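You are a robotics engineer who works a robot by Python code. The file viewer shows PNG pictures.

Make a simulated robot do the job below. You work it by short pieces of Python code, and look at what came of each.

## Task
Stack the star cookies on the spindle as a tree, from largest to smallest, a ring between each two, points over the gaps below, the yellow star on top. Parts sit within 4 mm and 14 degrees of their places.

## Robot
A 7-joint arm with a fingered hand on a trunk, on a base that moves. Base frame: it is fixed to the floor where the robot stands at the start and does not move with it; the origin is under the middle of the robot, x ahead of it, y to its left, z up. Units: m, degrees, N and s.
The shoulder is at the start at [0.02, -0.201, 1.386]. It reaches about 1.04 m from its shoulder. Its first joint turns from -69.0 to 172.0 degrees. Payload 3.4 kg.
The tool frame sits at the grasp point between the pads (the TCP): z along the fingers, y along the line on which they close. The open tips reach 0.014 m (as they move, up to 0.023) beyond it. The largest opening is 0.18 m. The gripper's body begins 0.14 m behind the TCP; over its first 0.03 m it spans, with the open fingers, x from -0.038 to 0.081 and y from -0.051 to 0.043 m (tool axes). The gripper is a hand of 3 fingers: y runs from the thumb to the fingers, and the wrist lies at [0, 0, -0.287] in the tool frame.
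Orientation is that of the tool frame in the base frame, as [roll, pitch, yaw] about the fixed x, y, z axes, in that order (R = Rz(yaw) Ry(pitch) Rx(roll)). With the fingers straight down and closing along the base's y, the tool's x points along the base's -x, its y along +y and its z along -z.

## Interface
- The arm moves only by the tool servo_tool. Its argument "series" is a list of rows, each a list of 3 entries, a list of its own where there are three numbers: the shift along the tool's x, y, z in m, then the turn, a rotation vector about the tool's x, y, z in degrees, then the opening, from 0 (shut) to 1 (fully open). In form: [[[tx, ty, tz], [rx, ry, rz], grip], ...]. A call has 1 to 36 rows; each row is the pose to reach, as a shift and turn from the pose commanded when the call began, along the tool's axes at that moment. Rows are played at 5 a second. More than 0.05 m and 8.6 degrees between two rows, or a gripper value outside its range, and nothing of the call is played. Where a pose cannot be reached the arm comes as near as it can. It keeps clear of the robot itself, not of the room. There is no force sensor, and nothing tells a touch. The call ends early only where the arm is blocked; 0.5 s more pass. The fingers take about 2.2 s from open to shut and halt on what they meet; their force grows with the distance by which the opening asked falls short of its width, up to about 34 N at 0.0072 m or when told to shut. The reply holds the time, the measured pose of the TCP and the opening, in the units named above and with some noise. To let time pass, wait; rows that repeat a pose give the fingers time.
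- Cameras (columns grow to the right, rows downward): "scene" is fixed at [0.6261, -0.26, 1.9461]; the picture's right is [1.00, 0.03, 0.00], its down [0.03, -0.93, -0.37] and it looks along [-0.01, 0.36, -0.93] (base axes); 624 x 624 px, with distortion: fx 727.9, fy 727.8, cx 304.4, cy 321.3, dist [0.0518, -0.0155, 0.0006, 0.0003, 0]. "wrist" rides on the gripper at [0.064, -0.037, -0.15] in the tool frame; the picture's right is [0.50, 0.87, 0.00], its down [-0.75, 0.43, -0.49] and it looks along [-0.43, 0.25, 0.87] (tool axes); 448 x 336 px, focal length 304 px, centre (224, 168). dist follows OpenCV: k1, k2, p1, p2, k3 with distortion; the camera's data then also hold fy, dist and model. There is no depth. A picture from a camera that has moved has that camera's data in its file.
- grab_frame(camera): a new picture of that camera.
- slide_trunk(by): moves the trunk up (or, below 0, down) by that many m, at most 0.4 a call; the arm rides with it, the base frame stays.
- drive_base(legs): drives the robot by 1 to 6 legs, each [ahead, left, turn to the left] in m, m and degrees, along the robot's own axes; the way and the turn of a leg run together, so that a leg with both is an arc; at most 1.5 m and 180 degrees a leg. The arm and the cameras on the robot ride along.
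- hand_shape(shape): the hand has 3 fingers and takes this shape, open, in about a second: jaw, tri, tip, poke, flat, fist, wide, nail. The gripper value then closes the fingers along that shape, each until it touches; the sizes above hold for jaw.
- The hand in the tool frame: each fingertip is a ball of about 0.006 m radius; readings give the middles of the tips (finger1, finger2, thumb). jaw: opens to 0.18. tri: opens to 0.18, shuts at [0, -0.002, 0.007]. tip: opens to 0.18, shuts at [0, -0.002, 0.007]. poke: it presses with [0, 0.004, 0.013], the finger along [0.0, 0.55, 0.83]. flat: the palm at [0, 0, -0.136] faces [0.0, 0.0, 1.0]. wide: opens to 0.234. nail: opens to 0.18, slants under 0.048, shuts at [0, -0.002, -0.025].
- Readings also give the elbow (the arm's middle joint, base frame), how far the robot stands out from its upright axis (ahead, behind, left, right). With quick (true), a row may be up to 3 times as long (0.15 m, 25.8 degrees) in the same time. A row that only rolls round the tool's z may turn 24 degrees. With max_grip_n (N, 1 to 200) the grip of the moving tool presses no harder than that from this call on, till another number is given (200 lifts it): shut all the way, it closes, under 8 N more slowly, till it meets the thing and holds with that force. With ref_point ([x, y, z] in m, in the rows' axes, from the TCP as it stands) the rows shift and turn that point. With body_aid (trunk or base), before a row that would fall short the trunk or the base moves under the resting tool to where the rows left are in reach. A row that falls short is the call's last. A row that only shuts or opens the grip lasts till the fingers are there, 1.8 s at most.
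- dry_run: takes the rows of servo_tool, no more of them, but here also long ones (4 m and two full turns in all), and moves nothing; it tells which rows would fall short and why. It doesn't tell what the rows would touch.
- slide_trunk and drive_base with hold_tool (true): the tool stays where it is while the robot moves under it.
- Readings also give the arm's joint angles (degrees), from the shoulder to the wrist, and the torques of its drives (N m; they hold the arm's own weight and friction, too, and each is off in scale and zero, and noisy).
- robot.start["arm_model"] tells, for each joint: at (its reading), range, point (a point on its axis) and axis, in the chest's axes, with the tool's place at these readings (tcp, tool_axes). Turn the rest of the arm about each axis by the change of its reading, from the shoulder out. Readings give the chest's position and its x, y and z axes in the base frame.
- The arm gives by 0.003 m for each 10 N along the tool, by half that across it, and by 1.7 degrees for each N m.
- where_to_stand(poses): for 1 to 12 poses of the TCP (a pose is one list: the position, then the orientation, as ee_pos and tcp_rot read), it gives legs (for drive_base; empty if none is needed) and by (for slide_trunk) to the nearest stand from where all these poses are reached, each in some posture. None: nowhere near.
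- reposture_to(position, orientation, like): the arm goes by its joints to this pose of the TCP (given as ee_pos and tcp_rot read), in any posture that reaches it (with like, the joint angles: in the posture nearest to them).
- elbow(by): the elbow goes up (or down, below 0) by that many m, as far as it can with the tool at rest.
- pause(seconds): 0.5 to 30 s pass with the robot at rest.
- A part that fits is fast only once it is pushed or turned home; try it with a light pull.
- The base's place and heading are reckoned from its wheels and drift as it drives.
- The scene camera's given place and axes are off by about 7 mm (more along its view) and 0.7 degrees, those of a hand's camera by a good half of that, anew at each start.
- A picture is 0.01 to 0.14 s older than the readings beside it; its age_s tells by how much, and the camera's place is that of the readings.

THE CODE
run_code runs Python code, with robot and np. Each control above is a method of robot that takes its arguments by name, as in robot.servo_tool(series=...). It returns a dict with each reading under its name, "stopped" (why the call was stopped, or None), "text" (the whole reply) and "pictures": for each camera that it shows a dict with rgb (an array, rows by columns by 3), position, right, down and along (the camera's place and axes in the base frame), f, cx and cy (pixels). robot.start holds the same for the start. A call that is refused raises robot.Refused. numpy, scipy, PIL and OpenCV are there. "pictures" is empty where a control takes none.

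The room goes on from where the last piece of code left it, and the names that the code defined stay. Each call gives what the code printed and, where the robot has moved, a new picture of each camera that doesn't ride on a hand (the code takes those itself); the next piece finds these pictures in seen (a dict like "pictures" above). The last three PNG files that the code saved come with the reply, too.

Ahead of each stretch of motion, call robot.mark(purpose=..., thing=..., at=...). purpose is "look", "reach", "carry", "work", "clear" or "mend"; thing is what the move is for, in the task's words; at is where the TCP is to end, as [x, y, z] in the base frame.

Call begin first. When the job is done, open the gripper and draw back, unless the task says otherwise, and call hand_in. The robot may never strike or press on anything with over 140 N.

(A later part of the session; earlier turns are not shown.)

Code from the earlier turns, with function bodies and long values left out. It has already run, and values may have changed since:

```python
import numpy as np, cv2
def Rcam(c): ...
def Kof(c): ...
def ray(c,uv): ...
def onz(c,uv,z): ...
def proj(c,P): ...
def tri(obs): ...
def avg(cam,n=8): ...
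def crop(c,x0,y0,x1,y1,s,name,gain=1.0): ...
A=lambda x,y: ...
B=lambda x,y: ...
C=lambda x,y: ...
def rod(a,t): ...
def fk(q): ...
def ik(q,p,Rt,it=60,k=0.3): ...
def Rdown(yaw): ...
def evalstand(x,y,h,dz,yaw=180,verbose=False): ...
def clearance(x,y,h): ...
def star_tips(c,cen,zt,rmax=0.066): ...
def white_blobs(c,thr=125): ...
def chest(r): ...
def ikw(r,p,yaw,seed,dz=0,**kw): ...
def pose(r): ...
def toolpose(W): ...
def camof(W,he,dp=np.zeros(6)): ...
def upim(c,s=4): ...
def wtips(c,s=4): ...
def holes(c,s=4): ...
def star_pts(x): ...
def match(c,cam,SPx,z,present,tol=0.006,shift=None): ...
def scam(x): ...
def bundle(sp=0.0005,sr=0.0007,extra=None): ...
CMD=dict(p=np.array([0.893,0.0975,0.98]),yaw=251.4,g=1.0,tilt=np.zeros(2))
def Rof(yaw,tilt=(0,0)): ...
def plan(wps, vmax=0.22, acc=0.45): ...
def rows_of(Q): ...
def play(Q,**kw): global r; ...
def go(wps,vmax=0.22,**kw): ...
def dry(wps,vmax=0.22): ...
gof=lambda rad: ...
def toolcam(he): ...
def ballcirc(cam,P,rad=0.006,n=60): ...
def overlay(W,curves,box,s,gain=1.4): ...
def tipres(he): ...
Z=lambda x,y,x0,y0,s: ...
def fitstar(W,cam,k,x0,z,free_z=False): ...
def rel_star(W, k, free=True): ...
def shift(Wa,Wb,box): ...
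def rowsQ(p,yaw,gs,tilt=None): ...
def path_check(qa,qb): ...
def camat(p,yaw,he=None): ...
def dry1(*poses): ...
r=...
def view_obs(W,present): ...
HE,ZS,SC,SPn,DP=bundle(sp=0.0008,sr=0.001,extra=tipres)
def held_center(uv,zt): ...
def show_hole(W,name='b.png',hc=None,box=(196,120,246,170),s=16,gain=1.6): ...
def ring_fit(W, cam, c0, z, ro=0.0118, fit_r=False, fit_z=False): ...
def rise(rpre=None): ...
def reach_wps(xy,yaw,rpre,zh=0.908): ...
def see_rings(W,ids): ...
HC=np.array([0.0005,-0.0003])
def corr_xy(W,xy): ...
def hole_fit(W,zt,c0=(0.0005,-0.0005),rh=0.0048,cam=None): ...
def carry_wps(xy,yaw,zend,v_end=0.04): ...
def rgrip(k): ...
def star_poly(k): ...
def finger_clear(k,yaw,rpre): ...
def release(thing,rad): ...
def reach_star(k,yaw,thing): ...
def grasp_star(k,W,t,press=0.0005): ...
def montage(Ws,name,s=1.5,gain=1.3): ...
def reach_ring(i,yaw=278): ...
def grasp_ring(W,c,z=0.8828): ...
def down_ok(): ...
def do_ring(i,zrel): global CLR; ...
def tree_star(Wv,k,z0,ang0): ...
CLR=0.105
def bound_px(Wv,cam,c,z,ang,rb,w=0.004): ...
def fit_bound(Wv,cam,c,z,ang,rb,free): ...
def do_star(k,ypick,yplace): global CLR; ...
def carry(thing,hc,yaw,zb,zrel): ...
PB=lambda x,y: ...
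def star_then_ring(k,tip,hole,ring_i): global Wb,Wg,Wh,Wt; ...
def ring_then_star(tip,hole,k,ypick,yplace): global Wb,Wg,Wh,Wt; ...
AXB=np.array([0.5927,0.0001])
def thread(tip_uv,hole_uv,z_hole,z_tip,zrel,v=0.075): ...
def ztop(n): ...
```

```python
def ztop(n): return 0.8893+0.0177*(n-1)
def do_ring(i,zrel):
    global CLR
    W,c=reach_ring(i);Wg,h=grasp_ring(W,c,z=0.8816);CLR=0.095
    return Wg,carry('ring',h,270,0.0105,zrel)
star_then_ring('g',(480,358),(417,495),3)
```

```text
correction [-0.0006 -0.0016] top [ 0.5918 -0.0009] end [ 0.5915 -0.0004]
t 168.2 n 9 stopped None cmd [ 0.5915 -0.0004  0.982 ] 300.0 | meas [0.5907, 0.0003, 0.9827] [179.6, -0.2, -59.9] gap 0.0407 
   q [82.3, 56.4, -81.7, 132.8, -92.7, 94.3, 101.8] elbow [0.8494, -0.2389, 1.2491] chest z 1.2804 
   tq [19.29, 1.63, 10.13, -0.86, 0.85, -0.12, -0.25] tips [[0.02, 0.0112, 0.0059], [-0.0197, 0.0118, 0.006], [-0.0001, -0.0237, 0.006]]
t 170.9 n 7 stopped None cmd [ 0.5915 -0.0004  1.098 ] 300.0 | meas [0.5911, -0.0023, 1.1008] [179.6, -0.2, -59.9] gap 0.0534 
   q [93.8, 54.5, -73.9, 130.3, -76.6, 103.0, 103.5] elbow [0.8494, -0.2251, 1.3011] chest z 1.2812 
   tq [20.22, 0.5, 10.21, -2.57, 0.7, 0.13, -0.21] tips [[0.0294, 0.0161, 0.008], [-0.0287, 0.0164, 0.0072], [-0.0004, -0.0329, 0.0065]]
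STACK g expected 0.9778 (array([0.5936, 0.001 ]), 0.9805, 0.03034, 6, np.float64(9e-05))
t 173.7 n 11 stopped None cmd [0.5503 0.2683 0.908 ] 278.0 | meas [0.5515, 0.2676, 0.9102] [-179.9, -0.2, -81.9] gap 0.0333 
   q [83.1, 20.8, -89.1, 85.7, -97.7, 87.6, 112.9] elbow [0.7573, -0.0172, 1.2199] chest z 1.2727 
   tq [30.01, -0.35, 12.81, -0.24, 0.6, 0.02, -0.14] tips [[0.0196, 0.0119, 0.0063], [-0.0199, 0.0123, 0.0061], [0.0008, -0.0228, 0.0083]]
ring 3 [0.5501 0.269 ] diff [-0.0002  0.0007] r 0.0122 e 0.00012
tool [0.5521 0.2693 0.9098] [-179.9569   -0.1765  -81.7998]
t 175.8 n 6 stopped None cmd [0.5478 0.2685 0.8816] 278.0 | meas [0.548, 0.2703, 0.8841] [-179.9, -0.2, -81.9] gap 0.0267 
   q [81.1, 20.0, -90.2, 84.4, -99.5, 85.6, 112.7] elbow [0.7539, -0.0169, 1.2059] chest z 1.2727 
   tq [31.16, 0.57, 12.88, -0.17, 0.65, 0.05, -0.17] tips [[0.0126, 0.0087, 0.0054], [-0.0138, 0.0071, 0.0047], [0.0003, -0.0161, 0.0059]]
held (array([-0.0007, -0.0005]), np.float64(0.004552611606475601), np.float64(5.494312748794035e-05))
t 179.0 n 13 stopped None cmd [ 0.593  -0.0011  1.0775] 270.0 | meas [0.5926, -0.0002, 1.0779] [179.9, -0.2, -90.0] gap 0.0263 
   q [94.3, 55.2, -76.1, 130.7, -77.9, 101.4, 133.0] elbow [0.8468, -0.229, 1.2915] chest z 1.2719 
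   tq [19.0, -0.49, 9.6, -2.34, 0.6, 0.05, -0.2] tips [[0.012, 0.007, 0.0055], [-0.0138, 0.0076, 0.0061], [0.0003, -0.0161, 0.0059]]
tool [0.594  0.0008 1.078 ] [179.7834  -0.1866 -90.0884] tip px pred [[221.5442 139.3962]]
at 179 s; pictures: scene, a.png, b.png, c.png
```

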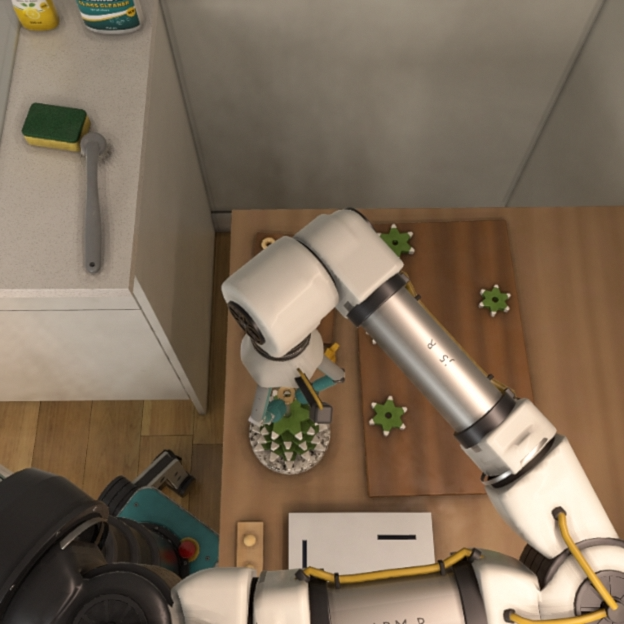

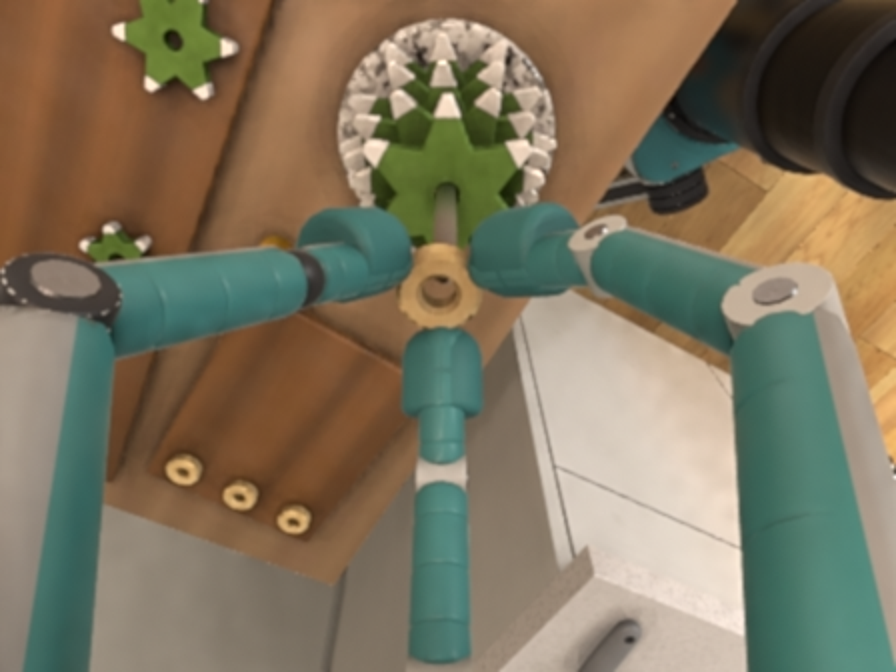

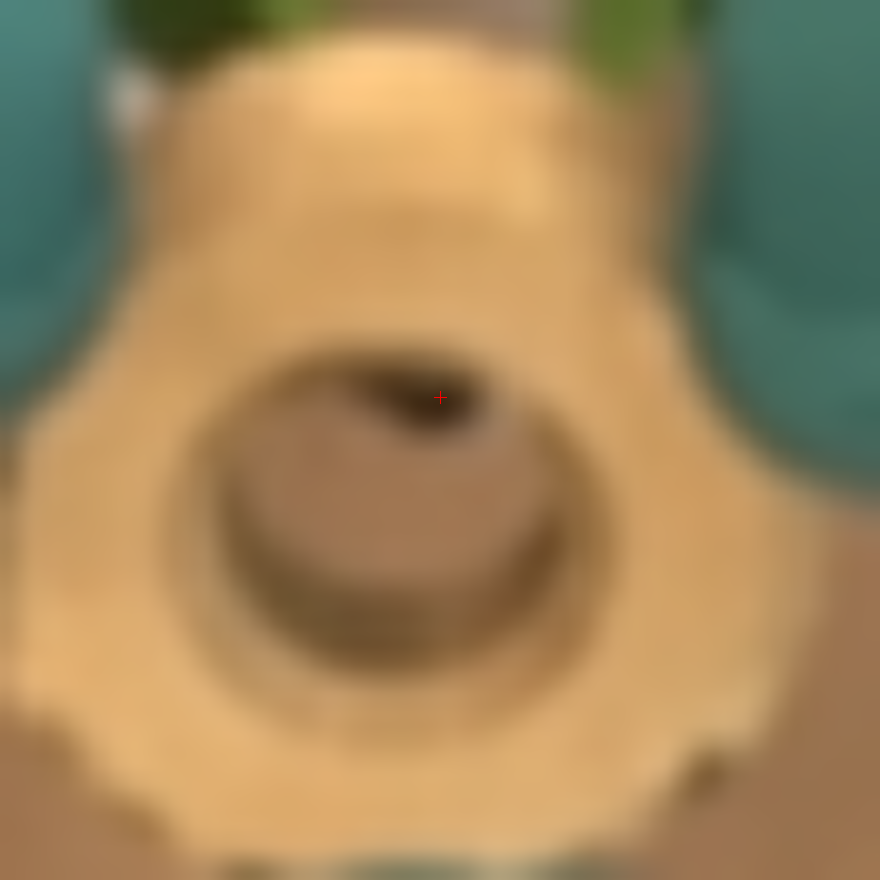

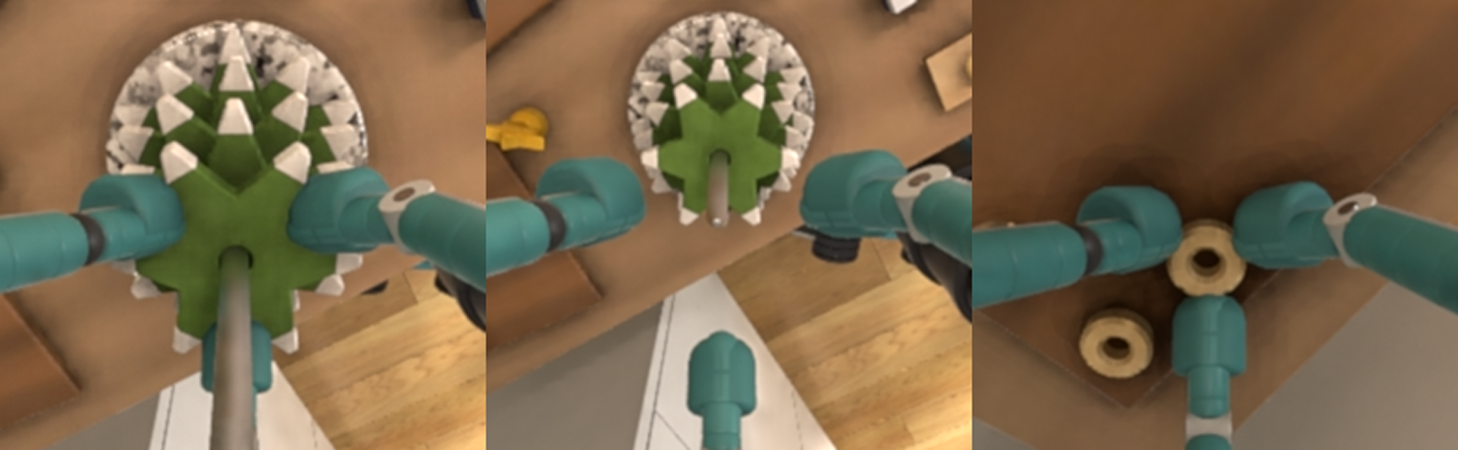

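```python
def ztop(n): return 0.8893+0.0178*(n-1)
ring_then_star((435,388),(392,517),'a',300+SPn['a'][2],270)
```

```text
correction [-0.0007 -0.0011] top [ 0.5923 -0.0022] end [ 0.5918 -0.0015]
t 181.0 n 8 stopped None cmd [ 0.5918 -0.0015  0.9908] 270.0 | meas [0.5905, -0.0011, 0.9914] [179.9, -0.2, -90.0] gap 0.0253 
   q [85.6, 56.6, -82.2, 133.3, -90.1, 94.6, 132.6] elbow [0.8486, -0.2384, 1.2574] chest z 1.2737 
   tq [18.37, 1.81, 9.32, -0.53, 0.85, -0.03, -0.17] tips [[0.0134, 0.0072, 0.0066], [-0.0138, 0.0076, 0.0061], [-0.0007, -0.0172, 0.006]]
STACK g expected 0.9783 (array([ 0.5928, -0.0009]), 0.9806, 0.03034, 3, np.float64(0.0)) [ 0.5914 -0.0016  0.991 ]
t 183.7 n 6 stopped None cmd [ 0.5918 -0.0015  1.098 ] 270.0 | meas [0.5927, -0.0021, 1.099] [179.9, -0.2, -90.0] gap 0.0352 
   q [93.6, 54.9, -74.0, 130.5, -76.9, 102.9, 133.3] elbow [0.8448, -0.2287, 1.303] chest z 1.2832 
   tq [19.99, -0.38, 9.69, -2.48, 0.62, 0.05, -0.14] tips [[0.0199, 0.011, 0.0068], [-0.0202, 0.0119, 0.0068], [0.0005, -0.0224, 0.0074]]
t 186.9 n 13 stopped None cmd [0.7612 0.3179 0.908 ] 272.7 | meas [0.7627, 0.3183, 0.9096] [-180.0, -0.3, -87.4] gap 0.0545 
   q [81.2, 23.9, -83.5, 54.7, -99.1, 87.0, 84.0] elbow [0.7705, -0.0378, 1.2268] chest z 1.284 
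   tq [34.31, 1.44, 10.46, -0.23, 0.56, 0.01, -0.15] tips [[0.0283, 0.0163, 0.0068], [-0.0291, 0.0173, 0.0074], [-0.0004, -0.0332, 0.0066]]
star a world [  0.7612   0.3176 -27.2762   0.881 ] tool frame [0.0009 0.0021 0.0274] n 6 rms 0.54 tool [0.7632 0.3187 0.9084] [-179.9426   -0.3028  -87.3133]
bound (array([0.7612, 0.3179]), 0.8805, 0.02735, 6, np.float64(7e-05))
grasp at [0.7589 0.3172] 0.8836018614414048
t 188.8 n 5 stopped None cmd [0.7589 0.3172 0.8836] 272.7 | meas [0.7585, 0.3188, 0.884] [-180.0, -0.3, -87.4] gap 0.0368 
   q [79.4, 23.4, -84.0, 54.1, -99.8, 85.0, 84.1] elbow [0.7701, -0.0351, 1.2137] chest z 1.2821 
   tq [31.75, 0.58, 8.72, -0.03, 0.59, -0.05, -0.2] tips [[0.0236, 0.0129, 0.0073], [-0.0228, 0.0127, 0.0072], [-0.0003, -0.0246, 0.0075]]
held (array([0.0003, 0.001 ]), np.float64(0.005062156922640641), np.float64(6.30147061580987e-05)) gap expected 0.0364
t 192.4 n 15 stopped None cmd [0.5945 0.0011 1.0785] 270.0 | meas [0.5938, -0.0007, 1.0772] [179.7, -0.1, -90.0] gap 0.0381 
   q [88.0, 55.5, -73.8, 131.2, -81.9, 101.5, 132.4] elbow [0.8479, -0.2308, 1.2923] chest z 1.2945 
   tq [19.19, 1.25, 9.6, -1.89, 0.57, 0.02, -0.2] tips [[0.0214, 0.0116, 0.0057], [-0.0218, 0.012, 0.0065], [-0.0002, -0.0228, 0.0063]]
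tool [0.5942 0.0002 1.0767] [179.6289  -0.068  -90.0712] tip px pred [[221.4129 141.3088]]
at 192 s; pictures: scene, a.png, b.png, c.png
```

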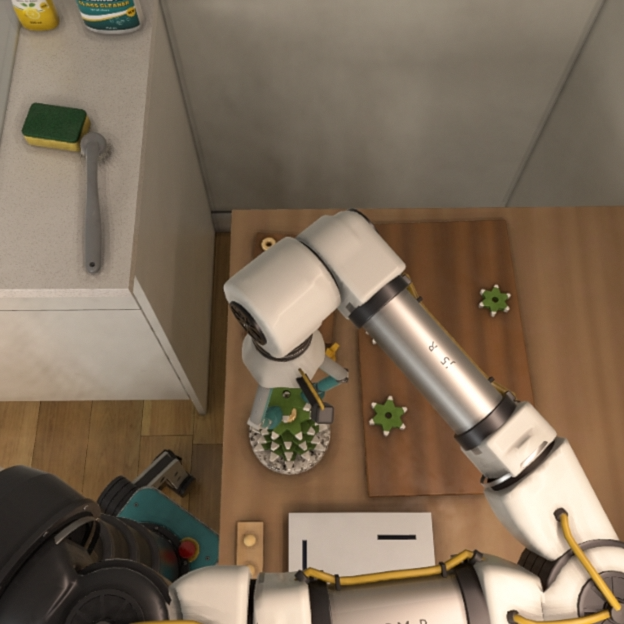

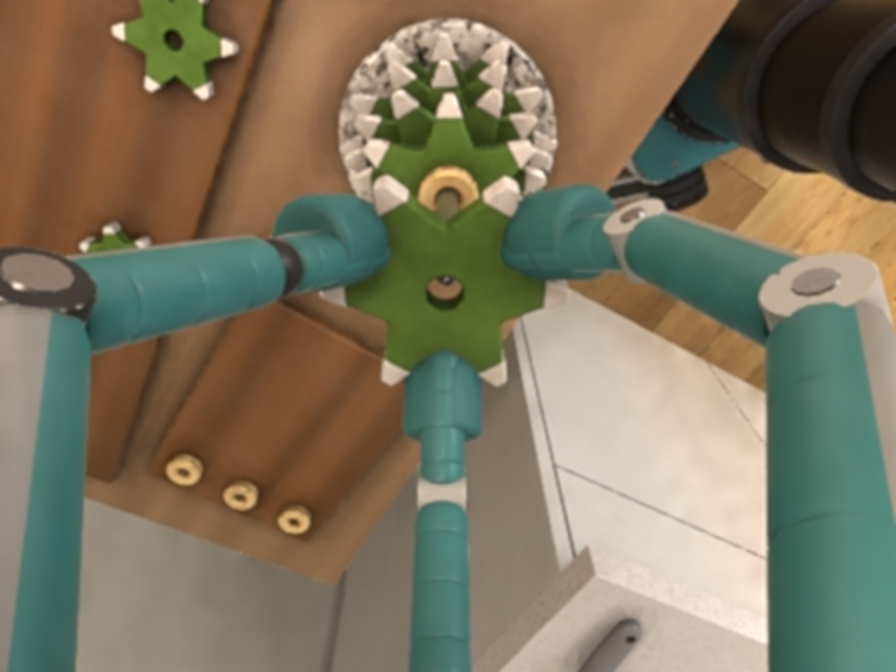

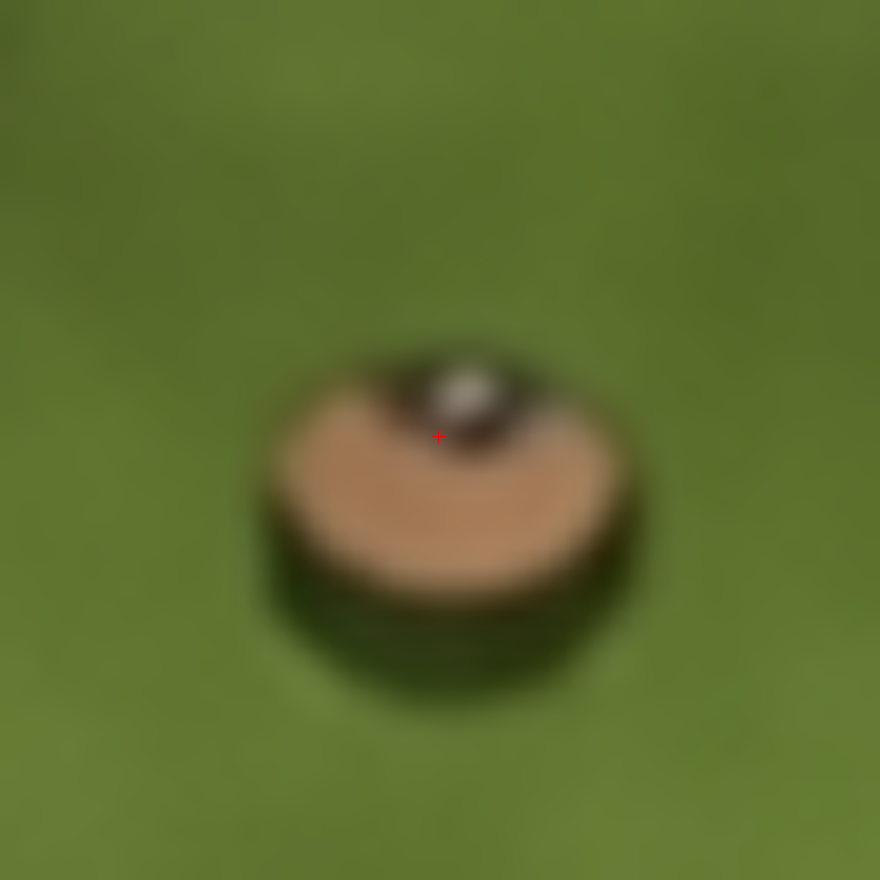

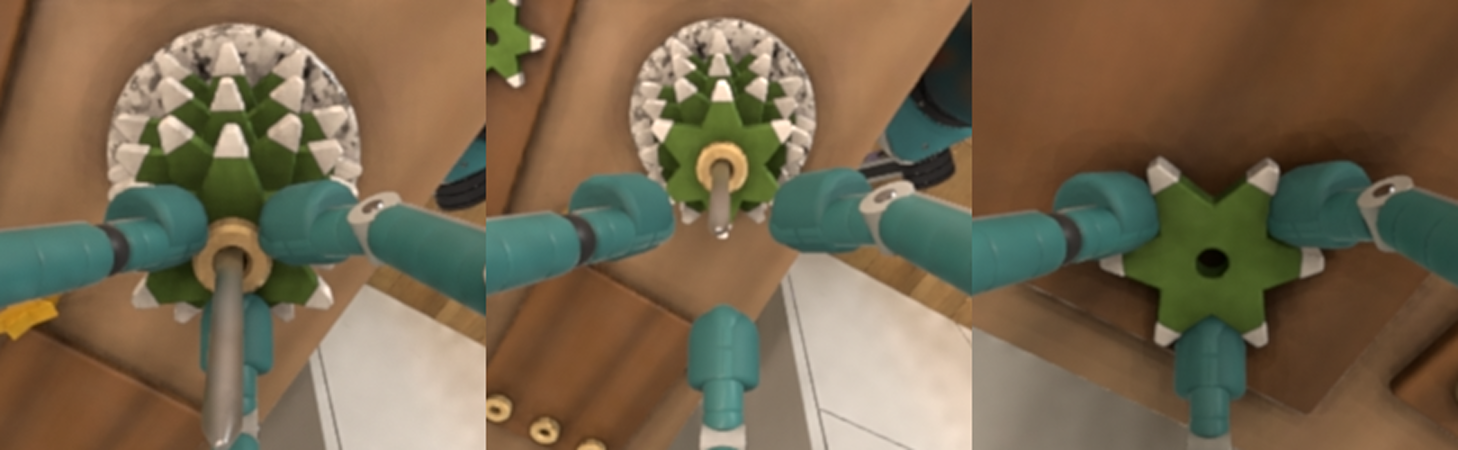

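```python
def ztop(n): return 0.8900+0.018*(n-1)
AXB=np.array([0.5935,0.0003])
star_then_ring('a',(466,400),(453,530),2)
```

```text
correction [-0.0003 -0.0001] top [0.5942 0.001 ] end [0.594  0.0008]
t 194.2 n 7 stopped None cmd [0.594  0.0008 1.0022] 270.0 | meas [0.5941, 0.0021, 1.0032] [179.6, -0.2, -89.9] gap 0.0381 
   q [79.9, 56.7, -78.1, 132.3, -92.4, 96.1, 130.9] elbow [0.8501, -0.2419, 1.2559] chest z 1.2946 
   tq [19.33, 3.35, 10.18, -1.17, -0.07, 0.05, -0.14] tips [[0.0214, 0.0117, 0.0067], [-0.0218, 0.012, 0.0065], [-0.0002, -0.0228, 0.0063]]
t 196.8 n 6 stopped None cmd [0.594  0.0008 1.098 ] 270.0 | meas [0.5931, 0.0009, 1.0969] [179.7, -0.1, -90.0] gap 0.0515 
   q [91.5, 54.7, -73.1, 130.1, -78.3, 103.0, 133.0] elbow [0.8456, -0.2263, 1.3008] chest z 1.29 
   tq [20.33, -0.12, 10.03, -2.52, 0.71, 0.12, -0.17] tips [[0.0272, 0.0165, 0.007], [-0.0264, 0.0143, 0.0072], [0.0003, -0.0308, 0.0071]]
STACK a expected 0.998 (array([0.5941, 0.0007]), 0.996, 0.02735, 6, np.float64(5e-05))
t 199.9 n 12 stopped None cmd [0.6453 0.3071 0.908 ] 278.0 | meas [0.6443, 0.3074, 0.9081] [180.0, 0.2, -82.1] gap 0.0337 
   q [79.0, 22.0, -83.7, 70.6, -101.3, 87.9, 96.4] elbow [0.7588, -0.0314, 1.2172] chest z 1.289 
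   tq [32.28, 0.93, 11.88, 0.34, 0.57, -0.02, -0.17] tips [[0.02, 0.0104, 0.0069], [-0.0198, 0.012, 0.008], [0.0007, -0.0227, 0.0072]]
ring 2 [0.6451 0.3074] diff [-0.0002  0.0003] r 0.0121 e 0.00013
tool [0.6455 0.3079 0.9068] [179.9604   0.0066 -82.0808]
t 201.7 n 6 stopped None cmd [0.6446 0.307  0.8816] 278.0 | meas [0.6458, 0.3069, 0.8825] [-179.9, 0.3, -82.1] gap 0.0288 
   q [77.3, 21.6, -84.4, 69.5, -102.6, 85.9, 96.0] elbow [0.7574, -0.0326, 1.2063] chest z 1.289 
   tq [29.09, 0.31, 10.0, 0.43, 0.85, 0.13, -0.18] tips [[0.0131, 0.0063, 0.0061], [-0.0133, 0.0076, 0.0064], [0.0004, -0.0199, 0.0065]]
held (array([-0.0003, -0.0027]), np.float64(0.004534584060863798), np.float64(3.594027760880306e-05))
t 205.0 n 14 stopped None cmd [ 0.5907 -0.0007  1.0775] 270.0 | meas [0.5915, -0.0003, 1.0789] [-179.8, -0.1, -89.8] gap 0.0247 
   q [92.9, 55.2, -77.4, 131.5, -79.9, 100.2, 133.1] elbow [0.8495, -0.2291, 1.3007] chest z 1.2872 
   tq [18.73, -0.39, 9.53, -2.23, 0.56, 0.11, -0.2] tips [[0.011, 0.0084, 0.0065], [-0.0129, 0.0075, 0.0057], [-0.0003, -0.0176, 0.0065]]
tool [ 0.5914 -0.0001  1.0798] [-179.8941   -0.1203  -89.8127] tip px pred [[217.0671 137.3126]]
at 205 s; pictures: scene, a.png, b.png, c.png
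```

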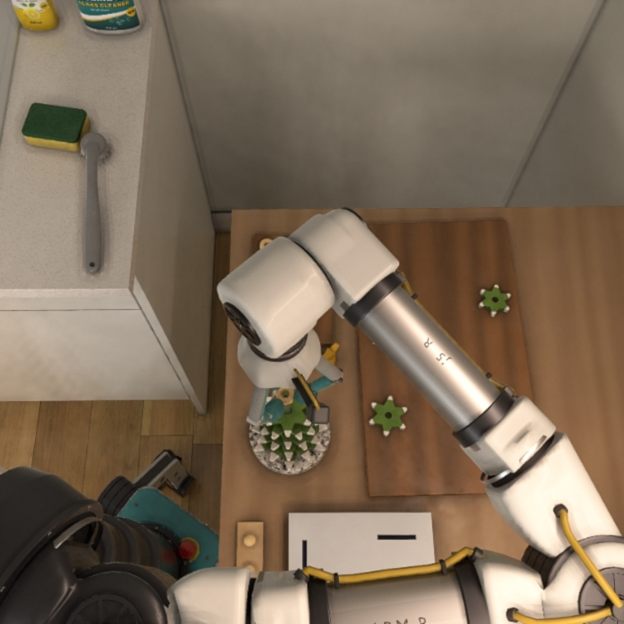

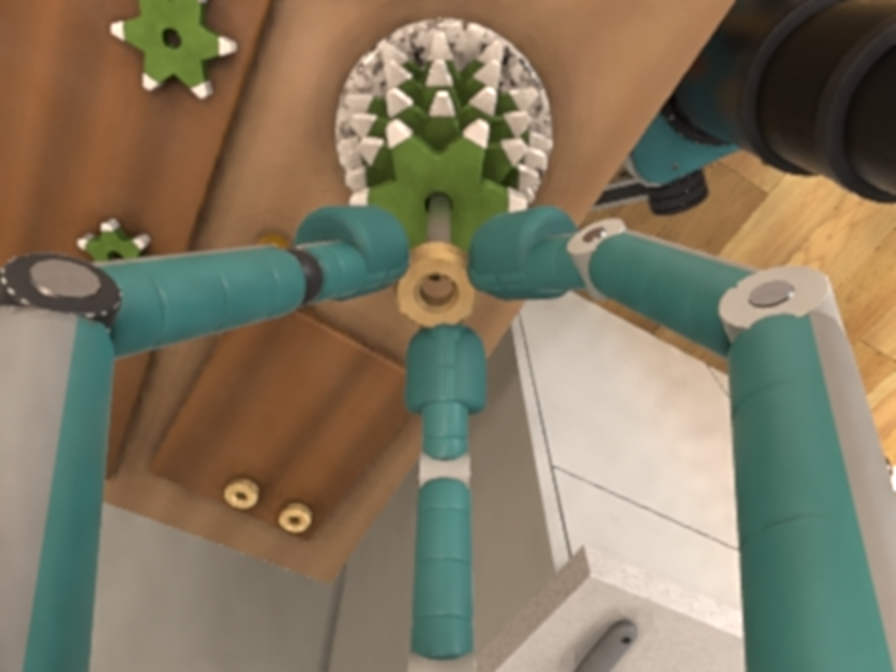

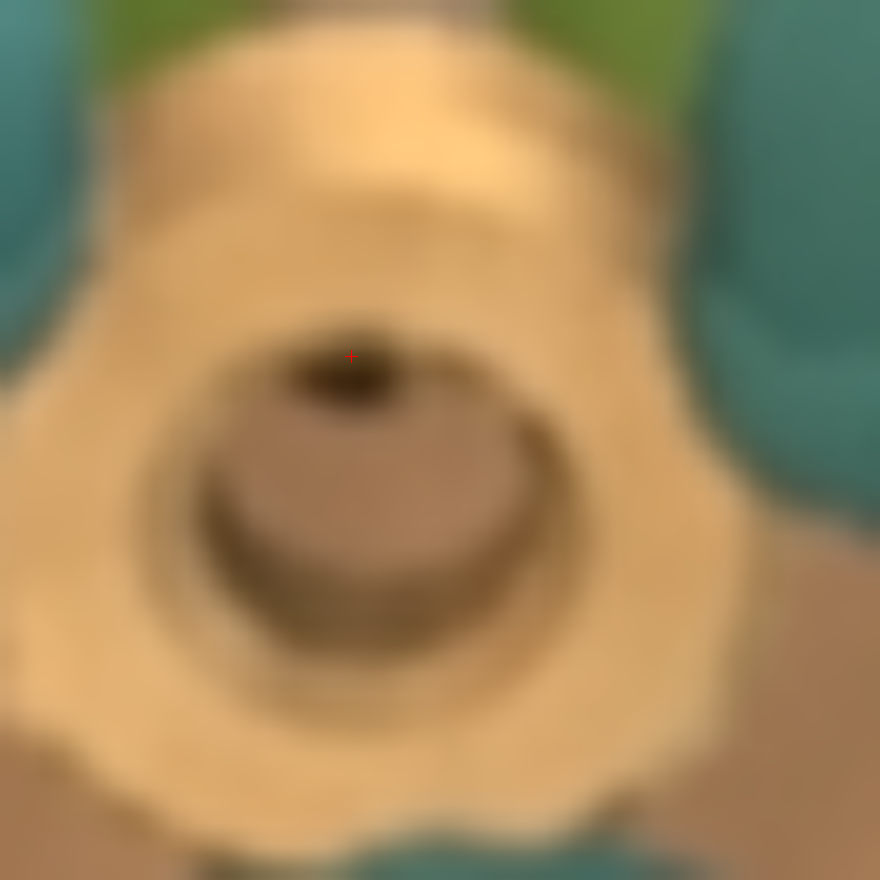

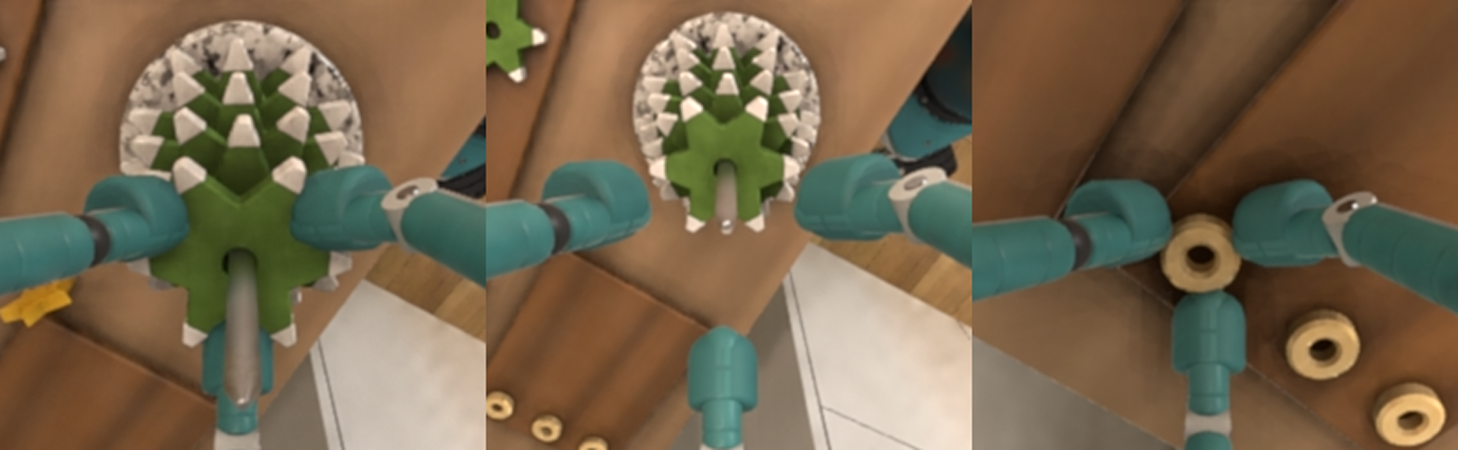

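```python
AXB=np.array([0.5931,0.0002])
ring_then_star((352,362),(365,503),'h',300+SPn['h'][2],300)
```

```text
correction [ 0.0009 -0.0006] top [ 0.5917 -0.0013] end [ 0.5914 -0.001 ]
t 206.9 n 7 stopped None cmd [ 0.5914 -0.001   1.0105] 270.0 | meas [0.5909, -0.001, 1.012] [-179.8, -0.2, -89.8] gap 0.0247 
   q [84.4, 56.5, -81.6, 132.9, -90.7, 95.0, 132.0] elbow [0.8511, -0.2385, 1.2742] chest z 1.2947 
   tq [18.86, 2.32, 9.7, -0.99, 0.55, 0.05, -0.23] tips [[0.011, 0.0084, 0.0065], [-0.0129, 0.0075, 0.0057], [-0.0003, -0.0176, 0.0065]]
STACK a expected 0.998 (array([0.5943, 0.0005]), 0.9984, 0.02735, 3, np.float64(0.0)) [ 0.5928 -0.0008  1.0118]
t 209.3 n 6 stopped None cmd [ 0.5914 -0.001   1.098 ] 270.0 | meas [0.5916, -0.0003, 1.0997] [-179.8, -0.1, -89.8] gap 0.0331 
   q [92.4, 54.8, -74.8, 130.7, -78.6, 102.2, 133.0] elbow [0.8487, -0.2266, 1.31] chest z 1.2947 
   tq [20.34, -0.47, 10.32, -2.43, 0.69, 0.12, -0.2] tips [[0.0201, 0.0121, 0.0065], [-0.0195, 0.0108, 0.0066], [-0.0001, -0.023, 0.0081]]
t 212.1 n 11 stopped None cmd [0.7402 0.0265 0.908 ] 321.7 | meas [0.7408, 0.0257, 0.9115] [-180.0, -0.1, -38.4] gap 0.0496 
   q [73.6, 66.2, -83.9, 112.4, -100.4, 83.8, 50.9] elbow [0.8426, -0.3071, 1.2432] chest z 1.2965 
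   tq [19.01, 4.3, 11.69, -0.3, 0.67, -0.03, -0.25] tips [[0.0283, 0.0153, 0.0073], [-0.0267, 0.0167, 0.0075], [0.0006, -0.0323, 0.0079]]
star h world [ 0.741   0.0276 21.4438  0.8807] tool frame [-0.0004  0.0013  0.0295] n 7 rms 1.00 tool [0.7421 0.0284 0.9102] [179.9866   0.039  -38.4643]
bound (array([0.7409, 0.028 ]), 0.8805, 0.0244, 6, np.float64(5e-05))
grasp at [0.7385 0.0258] 0.8814783588456181
t 214.2 n 6 stopped None cmd [0.7385 0.0258 0.8815] 321.7 | meas [0.7379, 0.0266, 0.8848] [-179.8, 0.0, -38.3] gap 0.0338 
   q [71.1, 65.6, -84.7, 111.6, -102.6, 81.2, 51.1] elbow [0.8432, -0.3054, 1.2353] chest z 1.295 
   tq [15.67, 5.22, 7.87, -0.23, 0.44, 0.26, -0.23] tips [[0.0203, 0.012, 0.0065], [-0.0204, 0.0112, 0.0066], [0.0002, -0.0228, 0.0071]]
held (array([0.0009, 0.0004]), np.float64(0.00489412134355758), np.float64(5.5267641458618764e-05)) gap expected 0.0326
t 217.2 n 12 stopped None cmd [0.5934 0.0018 1.0785] 300.0 | meas [0.5929, 0.003, 1.078] [-179.9, 0.0, -59.8] gap 0.0332 
   q [92.4, 55.2, -77.1, 131.0, -80.2, 100.3, 102.8] elbow [0.8468, -0.2274, 1.3041] chest z 1.2872 
   tq [19.08, 0.6, 9.82, -2.01, 0.56, -0.02, -0.24] tips [[0.0183, 0.0117, 0.0068], [-0.0194, 0.0113, 0.0064], [0.0001, -0.0209, 0.0077]]
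tool [0.593  0.0033 1.0784] [-179.989    -0.0495  -59.9344] tip px pred [[224.5629 136.0623]]
at 217 s; pictures: scene, a.png, b.png, c.png
```

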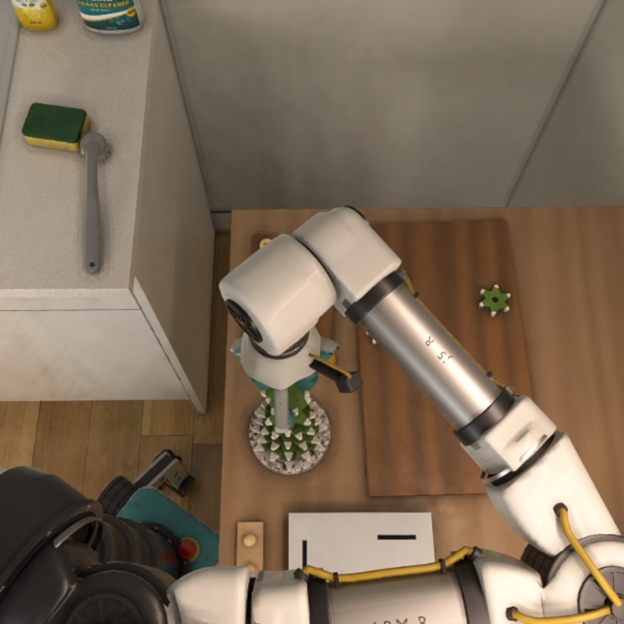

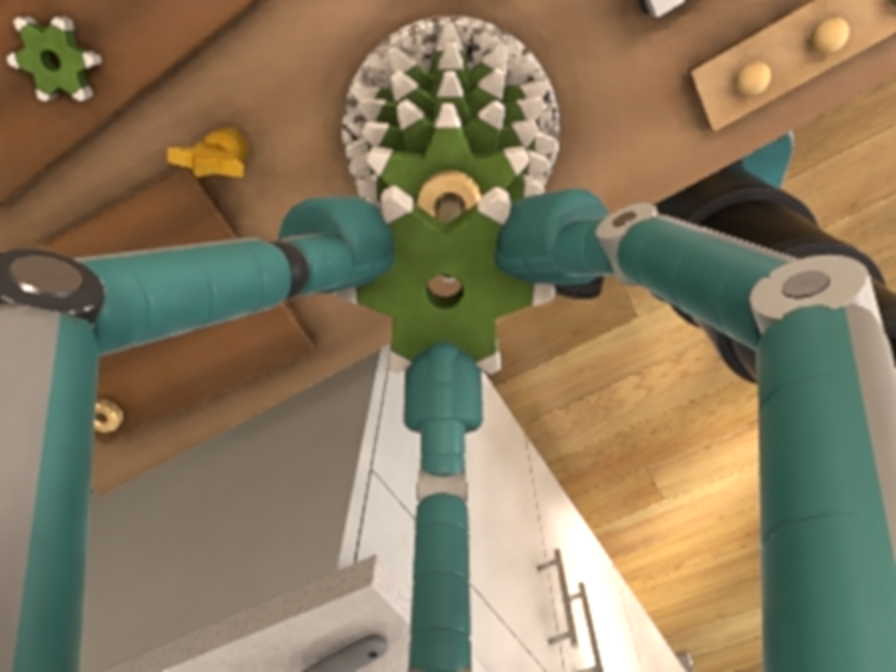

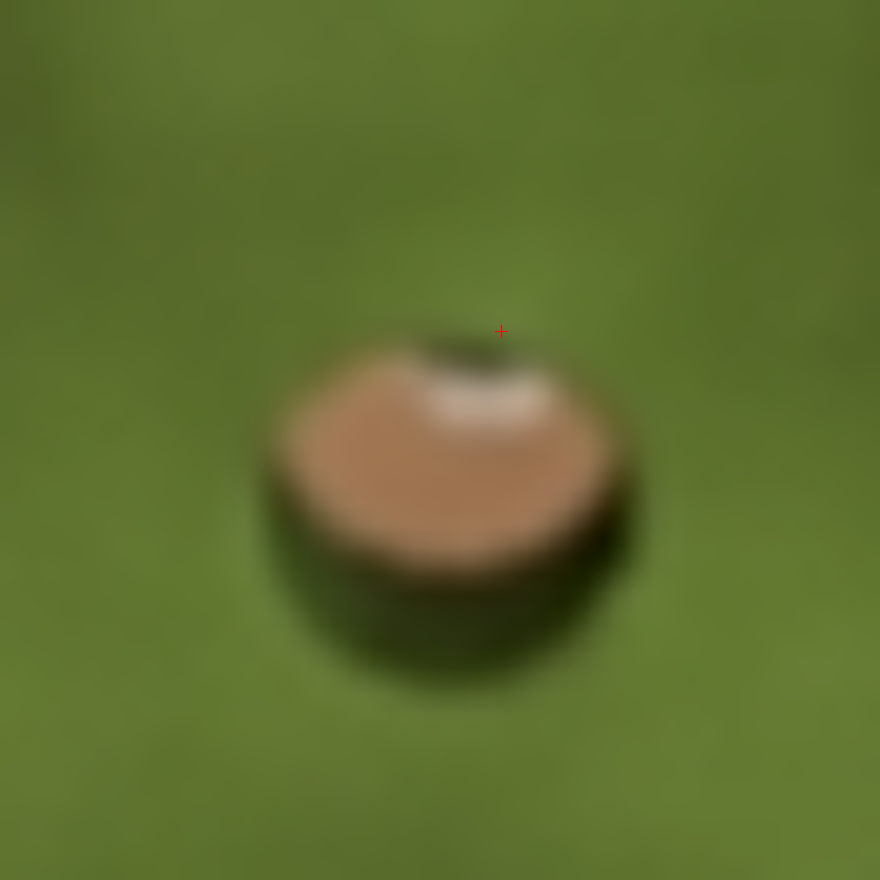

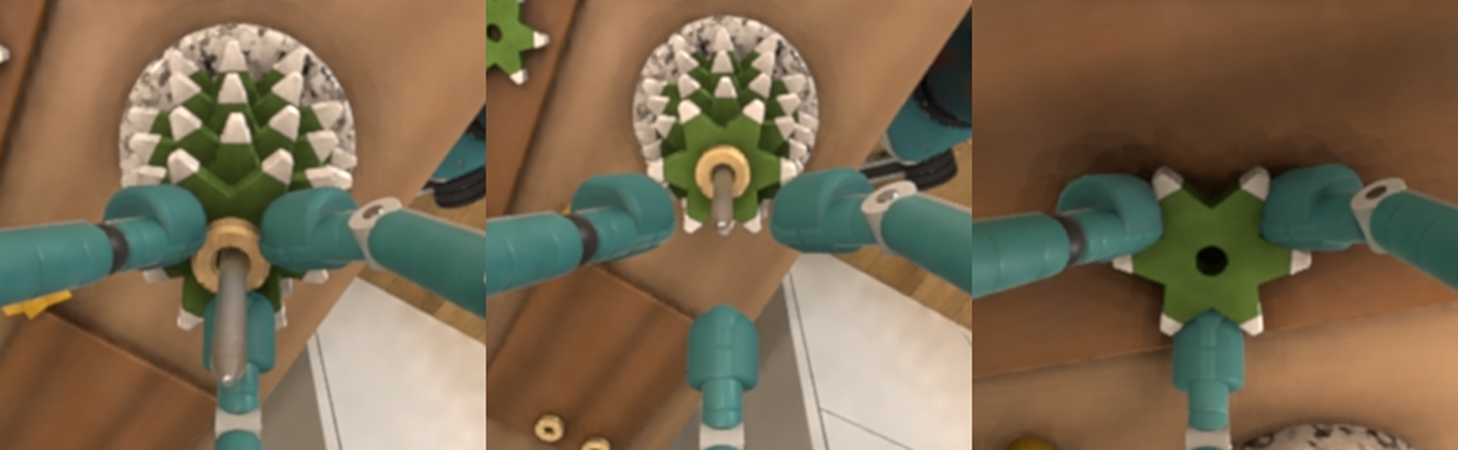

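```python
def do_ring(i,zrel):
    global CLR
    W,c=reach_ring(i,292);Wg,h=grasp_ring(W,c,z=0.8820);CLR=0.095
    return Wg,carry('ring',h,270,0.0105,zrel)
def grasp_star(k,W,t,press=0.0005):
    p,R=toolpose(W);d=(R@(t-np.r_[HC,0]));xy=CMD['p'][:2]+d[:2];z=float(np.clip(CMD['p'][2]-(t[2]-0.0035)-press,0.8826,0.8836))
    print('grasp at',xy,z);assert np.linalg.norm(d[:2])<0.006
    Q=plan([dict(p=[*xy,z+0.011],blend=0.004,v=0.08),dict(p=[*xy,z],v=0.035)])
    play(np.r_[Q,rowsQ([*xy,z],CMD['yaw'],[gof(rgrip(k)+0.004),0.0])],max_grip_n=8)
    Wg=avg('wrist',6);h=hole_fit(Wg,0.0032,rh=0.0051);print('held',h,'gap expected %.4f'%(2*(rgrip(k)-0.006)))
    assert abs(r['finger_gap']-2*(rgrip(k)-0.006))<0.005 and h[2]<0.0003
    return Wg,h[0]
star_then_ring('h',(482,332),(452,513),1)
```

```text
correction [ 0.001  -0.0015] top [0.5944 0.0003] end [0.5939 0.0005]
t 219.1 n 7 stopped None cmd [0.5939 0.0005 1.0202] 300.0 | meas [0.5934, 0.0012, 1.0199] [180.0, 0.0, -59.8] gap 0.0332 
   q [86.0, 56.5, -80.4, 132.6, -88.5, 96.2, 101.9] elbow [0.8485, -0.2378, 1.2725] chest z 1.2872 
   tq [18.88, 2.05, 9.67, -1.07, 0.47, -0.04, -0.18] tips [[0.0185, 0.0108, 0.0054], [-0.0194, 0.0113, 0.0064], [0.0002, -0.0223, 0.0065]]
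t 221.7 n 6 stopped None cmd [0.5939 0.0005 1.098 ] 300.0 | meas [0.5937, -0.0008, 1.0988] [180.0, 0.0, -59.8] gap 0.0461 
   q [93.4, 55.3, -75.2, 130.5, -78.0, 102.0, 102.6] elbow [0.8497, -0.2305, 1.3084] chest z 1.2896 
   tq [20.19, -0.46, 10.08, -2.46, 0.71, 0.13, -0.24] tips [[0.0257, 0.015, 0.0079], [-0.0262, 0.0152, 0.0068], [0.0007, -0.0288, 0.0066]]
STACK h expected 1.016 (array([0.595 , 0.0015]), 1.0139, 0.0244, 6, np.float64(6e-05))
t 224.6 n 12 stopped None cmd [0.5992 0.3108 0.908 ] 292.0 | meas [0.5977, 0.3077, 0.9093] [180.0, -0.2, -67.8] gap 0.0325 
   q [82.1, 19.1, -88.2, 73.7, -98.2, 86.6, 88.7] elbow [0.749, -0.0102, 1.2276] chest z 1.283 
   tq [32.04, 0.84, 11.96, -0.59, 0.57, -0.01, -0.22] tips [[0.0203, 0.012, 0.007], [-0.0192, 0.0115, 0.0069], [-0.0004, -0.0237, 0.0088]]
ring 1 [0.5969 0.3092] diff [-0.0023 -0.0016] r 0.0122 e 0.00013
tool [0.5982 0.3084 0.9081] [-179.936    -0.1258  -67.7923]
t 226.6 n 6 stopped None cmd [0.5975 0.312  0.882 ] 292.0 | meas [0.5963, 0.3109, 0.8836] [-179.9, -0.2, -67.8] gap 0.0249 
   q [80.2, 18.2, -89.0, 72.0, -99.4, 84.7, 88.0] elbow [0.746, -0.0102, 1.2119] chest z 1.283 
   tq [31.81, -0.07, 11.81, 0.08, 0.68, 0.01, -0.2] tips [[0.0141, 0.0086, 0.0058], [-0.0125, 0.0082, 0.0062], [-0.0001, -0.0164, 0.0057]]
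held (array([ 0.0006, -0.0003]), np.float64(0.004500484141159399), np.float64(5.027965483112885e-05))
t 229.8 n 14 stopped None cmd [0.5932 0.0001 1.0775] 270.0 | meas [0.5933, 0.0011, 1.0784] [179.7, 0.1, -90.1] gap 0.0245 
   q [93.5, 55.5, -76.8, 131.2, -78.9, 100.6, 133.0] elbow [0.847, -0.2309, 1.3006] chest z 1.281 
   tq [18.97, -0.42, 9.44, -1.95, 0.57, 0.01, -0.16] tips [[0.0141, 0.0086, 0.0058], [-0.0125, 0.0082, 0.0062], [-0.0001, -0.0164, 0.0057]]
tool [0.5937 0.002  1.0775] [179.8948   0.0372 -90.1519] tip px pred [[222.3093 137.8264]]
at 230 s; pictures: scene, a.png, b.png, c.png
```

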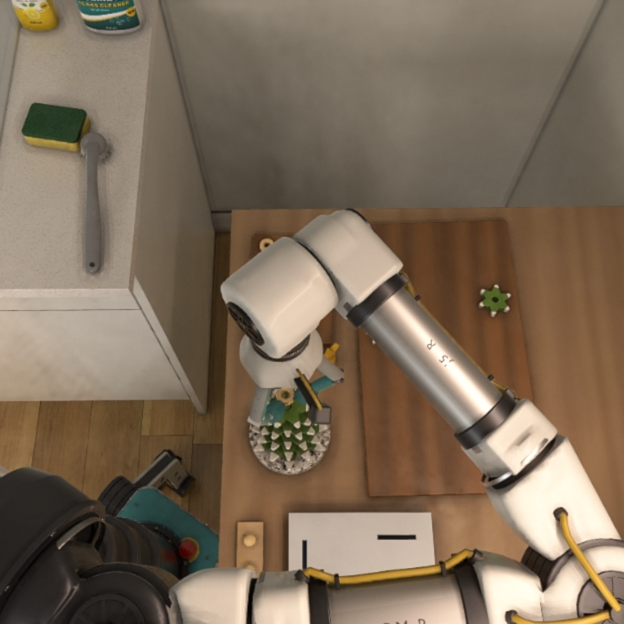

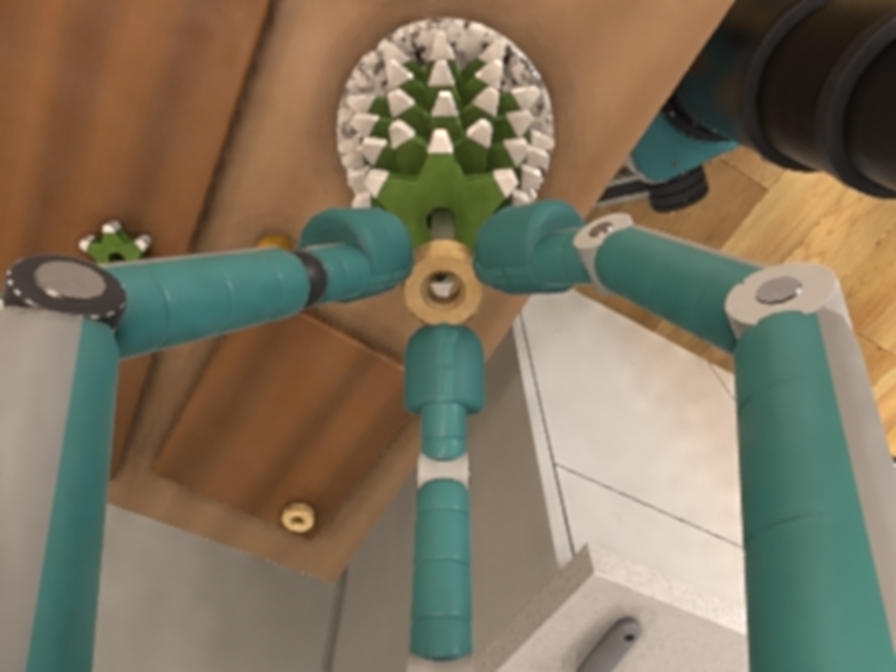

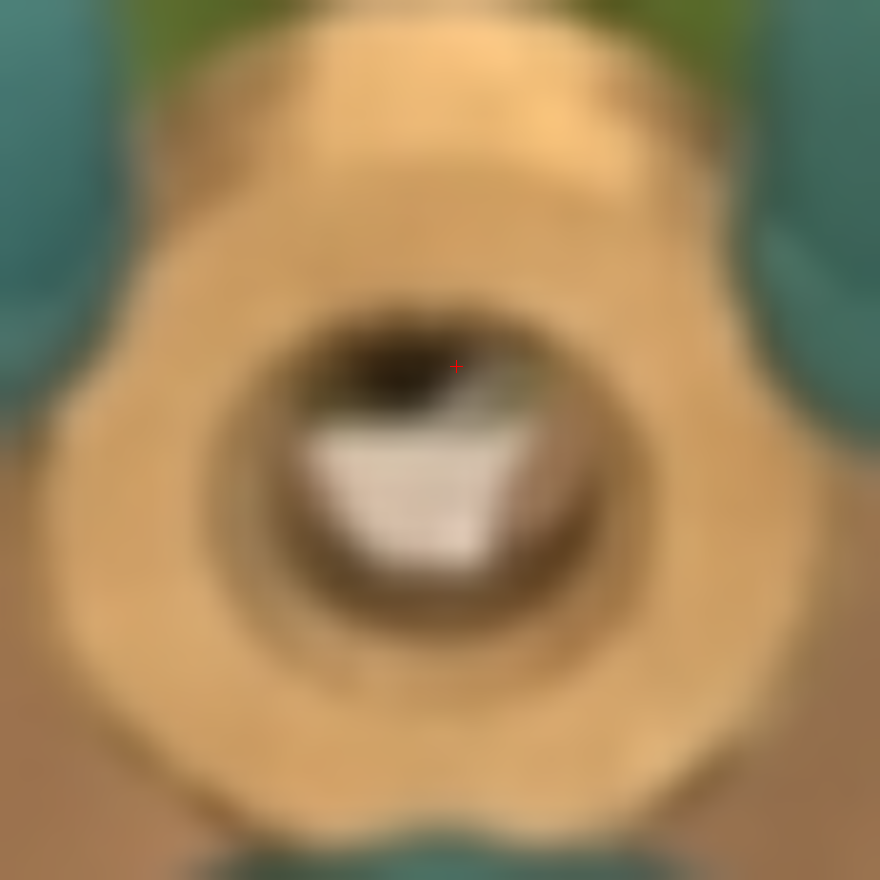

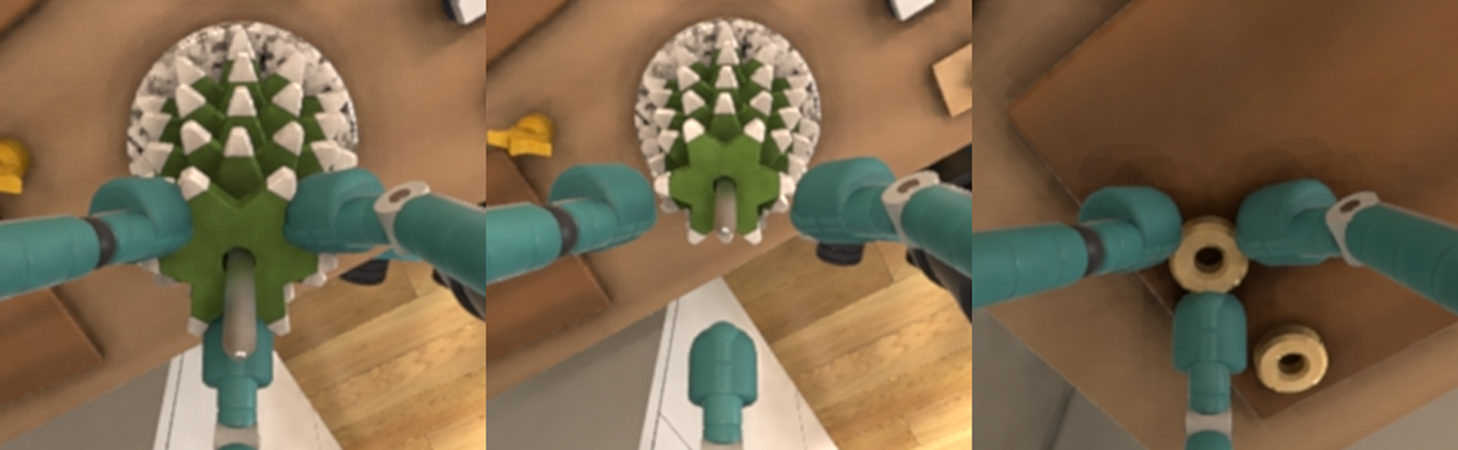

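```python
ring_then_star((432,354),(437,478),'d',240+SPn['d'][2],270)
```

```text
correction [ 0.0004 -0.0003] top [ 0.5936 -0.0001] end [0.5933 0.0002]
t 231.4 n 6 stopped None cmd [0.5933 0.0002 1.0285] 270.0 | meas [0.5952, 0.0006, 1.0293] [179.7, 0.1, -90.1] gap 0.0241 
   q [88.0, 56.7, -79.6, 132.4, -86.0, 97.0, 132.0] elbow [0.8529, -0.238, 1.2733] chest z 1.2804 
   tq [18.92, 2.08, 9.55, -1.67, 0.22, 0.19, -0.24] tips [[0.0141, 0.0086, 0.0058], [-0.0125, 0.0082, 0.0062], [0.0004, -0.0148, 0.0061]]
STACK h expected 1.016 (array([0.5937, 0.0012]), 1.015, 0.0244, 3, np.float64(0.0)) [0.5944 0.0011 1.0288]
t 233.8 n 5 stopped None cmd [0.5933 0.0002 1.098 ] 270.0 | meas [0.5931, -0.0002, 1.0975] [179.7, 0.1, -90.1] gap 0.0342 
   q [96.9, 55.1, -76.3, 129.9, -75.6, 101.9, 132.9] elbow [0.8481, -0.228, 1.3075] chest z 1.2743 
   tq [20.17, -1.13, 10.07, -2.72, 0.7, 0.12, -0.12] tips [[0.0198, 0.0111, 0.007], [-0.0202, 0.0114, 0.0072], [-0.0001, -0.0226, 0.0079]]
t 237.0 n 13 stopped None cmd [0.9154 0.2162 0.908 ] 260.1 | meas [0.9154, 0.2177, 0.9074] [-180.0, 0.1, -99.7] gap 0.0454 
   q [82.0, 39.9, -83.4, 54.9, -96.5, 86.3, 80.6] elbow [0.8235, -0.1284, 1.2264] chest z 1.2722 
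   tq [31.59, 3.12, 10.67, -0.22, 0.57, 0.01, -0.2] tips [[0.0259, 0.0154, 0.0067], [-0.025, 0.0138, 0.0084], [0.0, -0.0292, 0.0067]]
star d world [ 0.9148  0.2162 20.0329  0.882 ] tool frame [ 0.0012 -0.0002  0.027 ] n 6 rms 0.37 tool [0.9149 0.2174 0.909 ] [179.9205   0.0381 -99.8412]
bound (array([0.9147, 0.217 ]), 0.8805, 0.02133, 6, np.float64(3e-05))
grasp at [0.9152 0.2155] 0.8836
t 238.9 n 5 stopped None cmd [0.9152 0.2155 0.8836] 260.1 | meas [0.9151, 0.2165, 0.8838] [-180.0, 0.2, -99.8] gap 0.0343 
   q [80.0, 39.4, -83.6, 53.7, -96.9, 84.1, 80.0] elbow [0.8236, -0.1288, 1.2139] chest z 1.2722 
   tq [31.52, 2.78, 10.46, -0.24, 0.69, 0.07, -0.16] tips [[0.0181, 0.0096, 0.0059], [-0.0165, 0.0098, 0.006], [0.0001, -0.0208, 0.0056]]
held (array([ 0.0004, -0.0005]), np.float64(0.004970015642016352), np.float64(3.090274563352603e-05)) gap expected 0.0287
Traceback (most recent call last):
  File "code56", line 2, in <module>
    ring_then_star((432,354),(437,478),'d',240+SPn['d'][2],270)
    ~~~~~~~~~~~~~~^^^^^^^^^^^^^^^^^^^^^^^^^^^^^^^^^^^^^^^^^^^^^
  File "code47", line 28, in ring_then_star
    Wg,Wh=do_star(k,ypick,yplace)
          ~~~~~~~^^^^^^^^^^^^^^^^
  File "code46", line 9, in do_star
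    Wg,h=grasp_star(k,W,t);CLR=0.10
         ~~~~~~~~~~^^^^^^^
  File "code55", line 12, in grasp_star
    assert abs(r['finger_gap']-2*(rgrip(k)-0.006))<0.005 and h[2]<0.0003
           ^^^^^^^^^^^^^^^^^^^^^^^^^^^^^^^^^^^^^^^^^^^^^^^^^^^^^^^^^^^^^
AssertionError
at 239 s; pictures: scene
```

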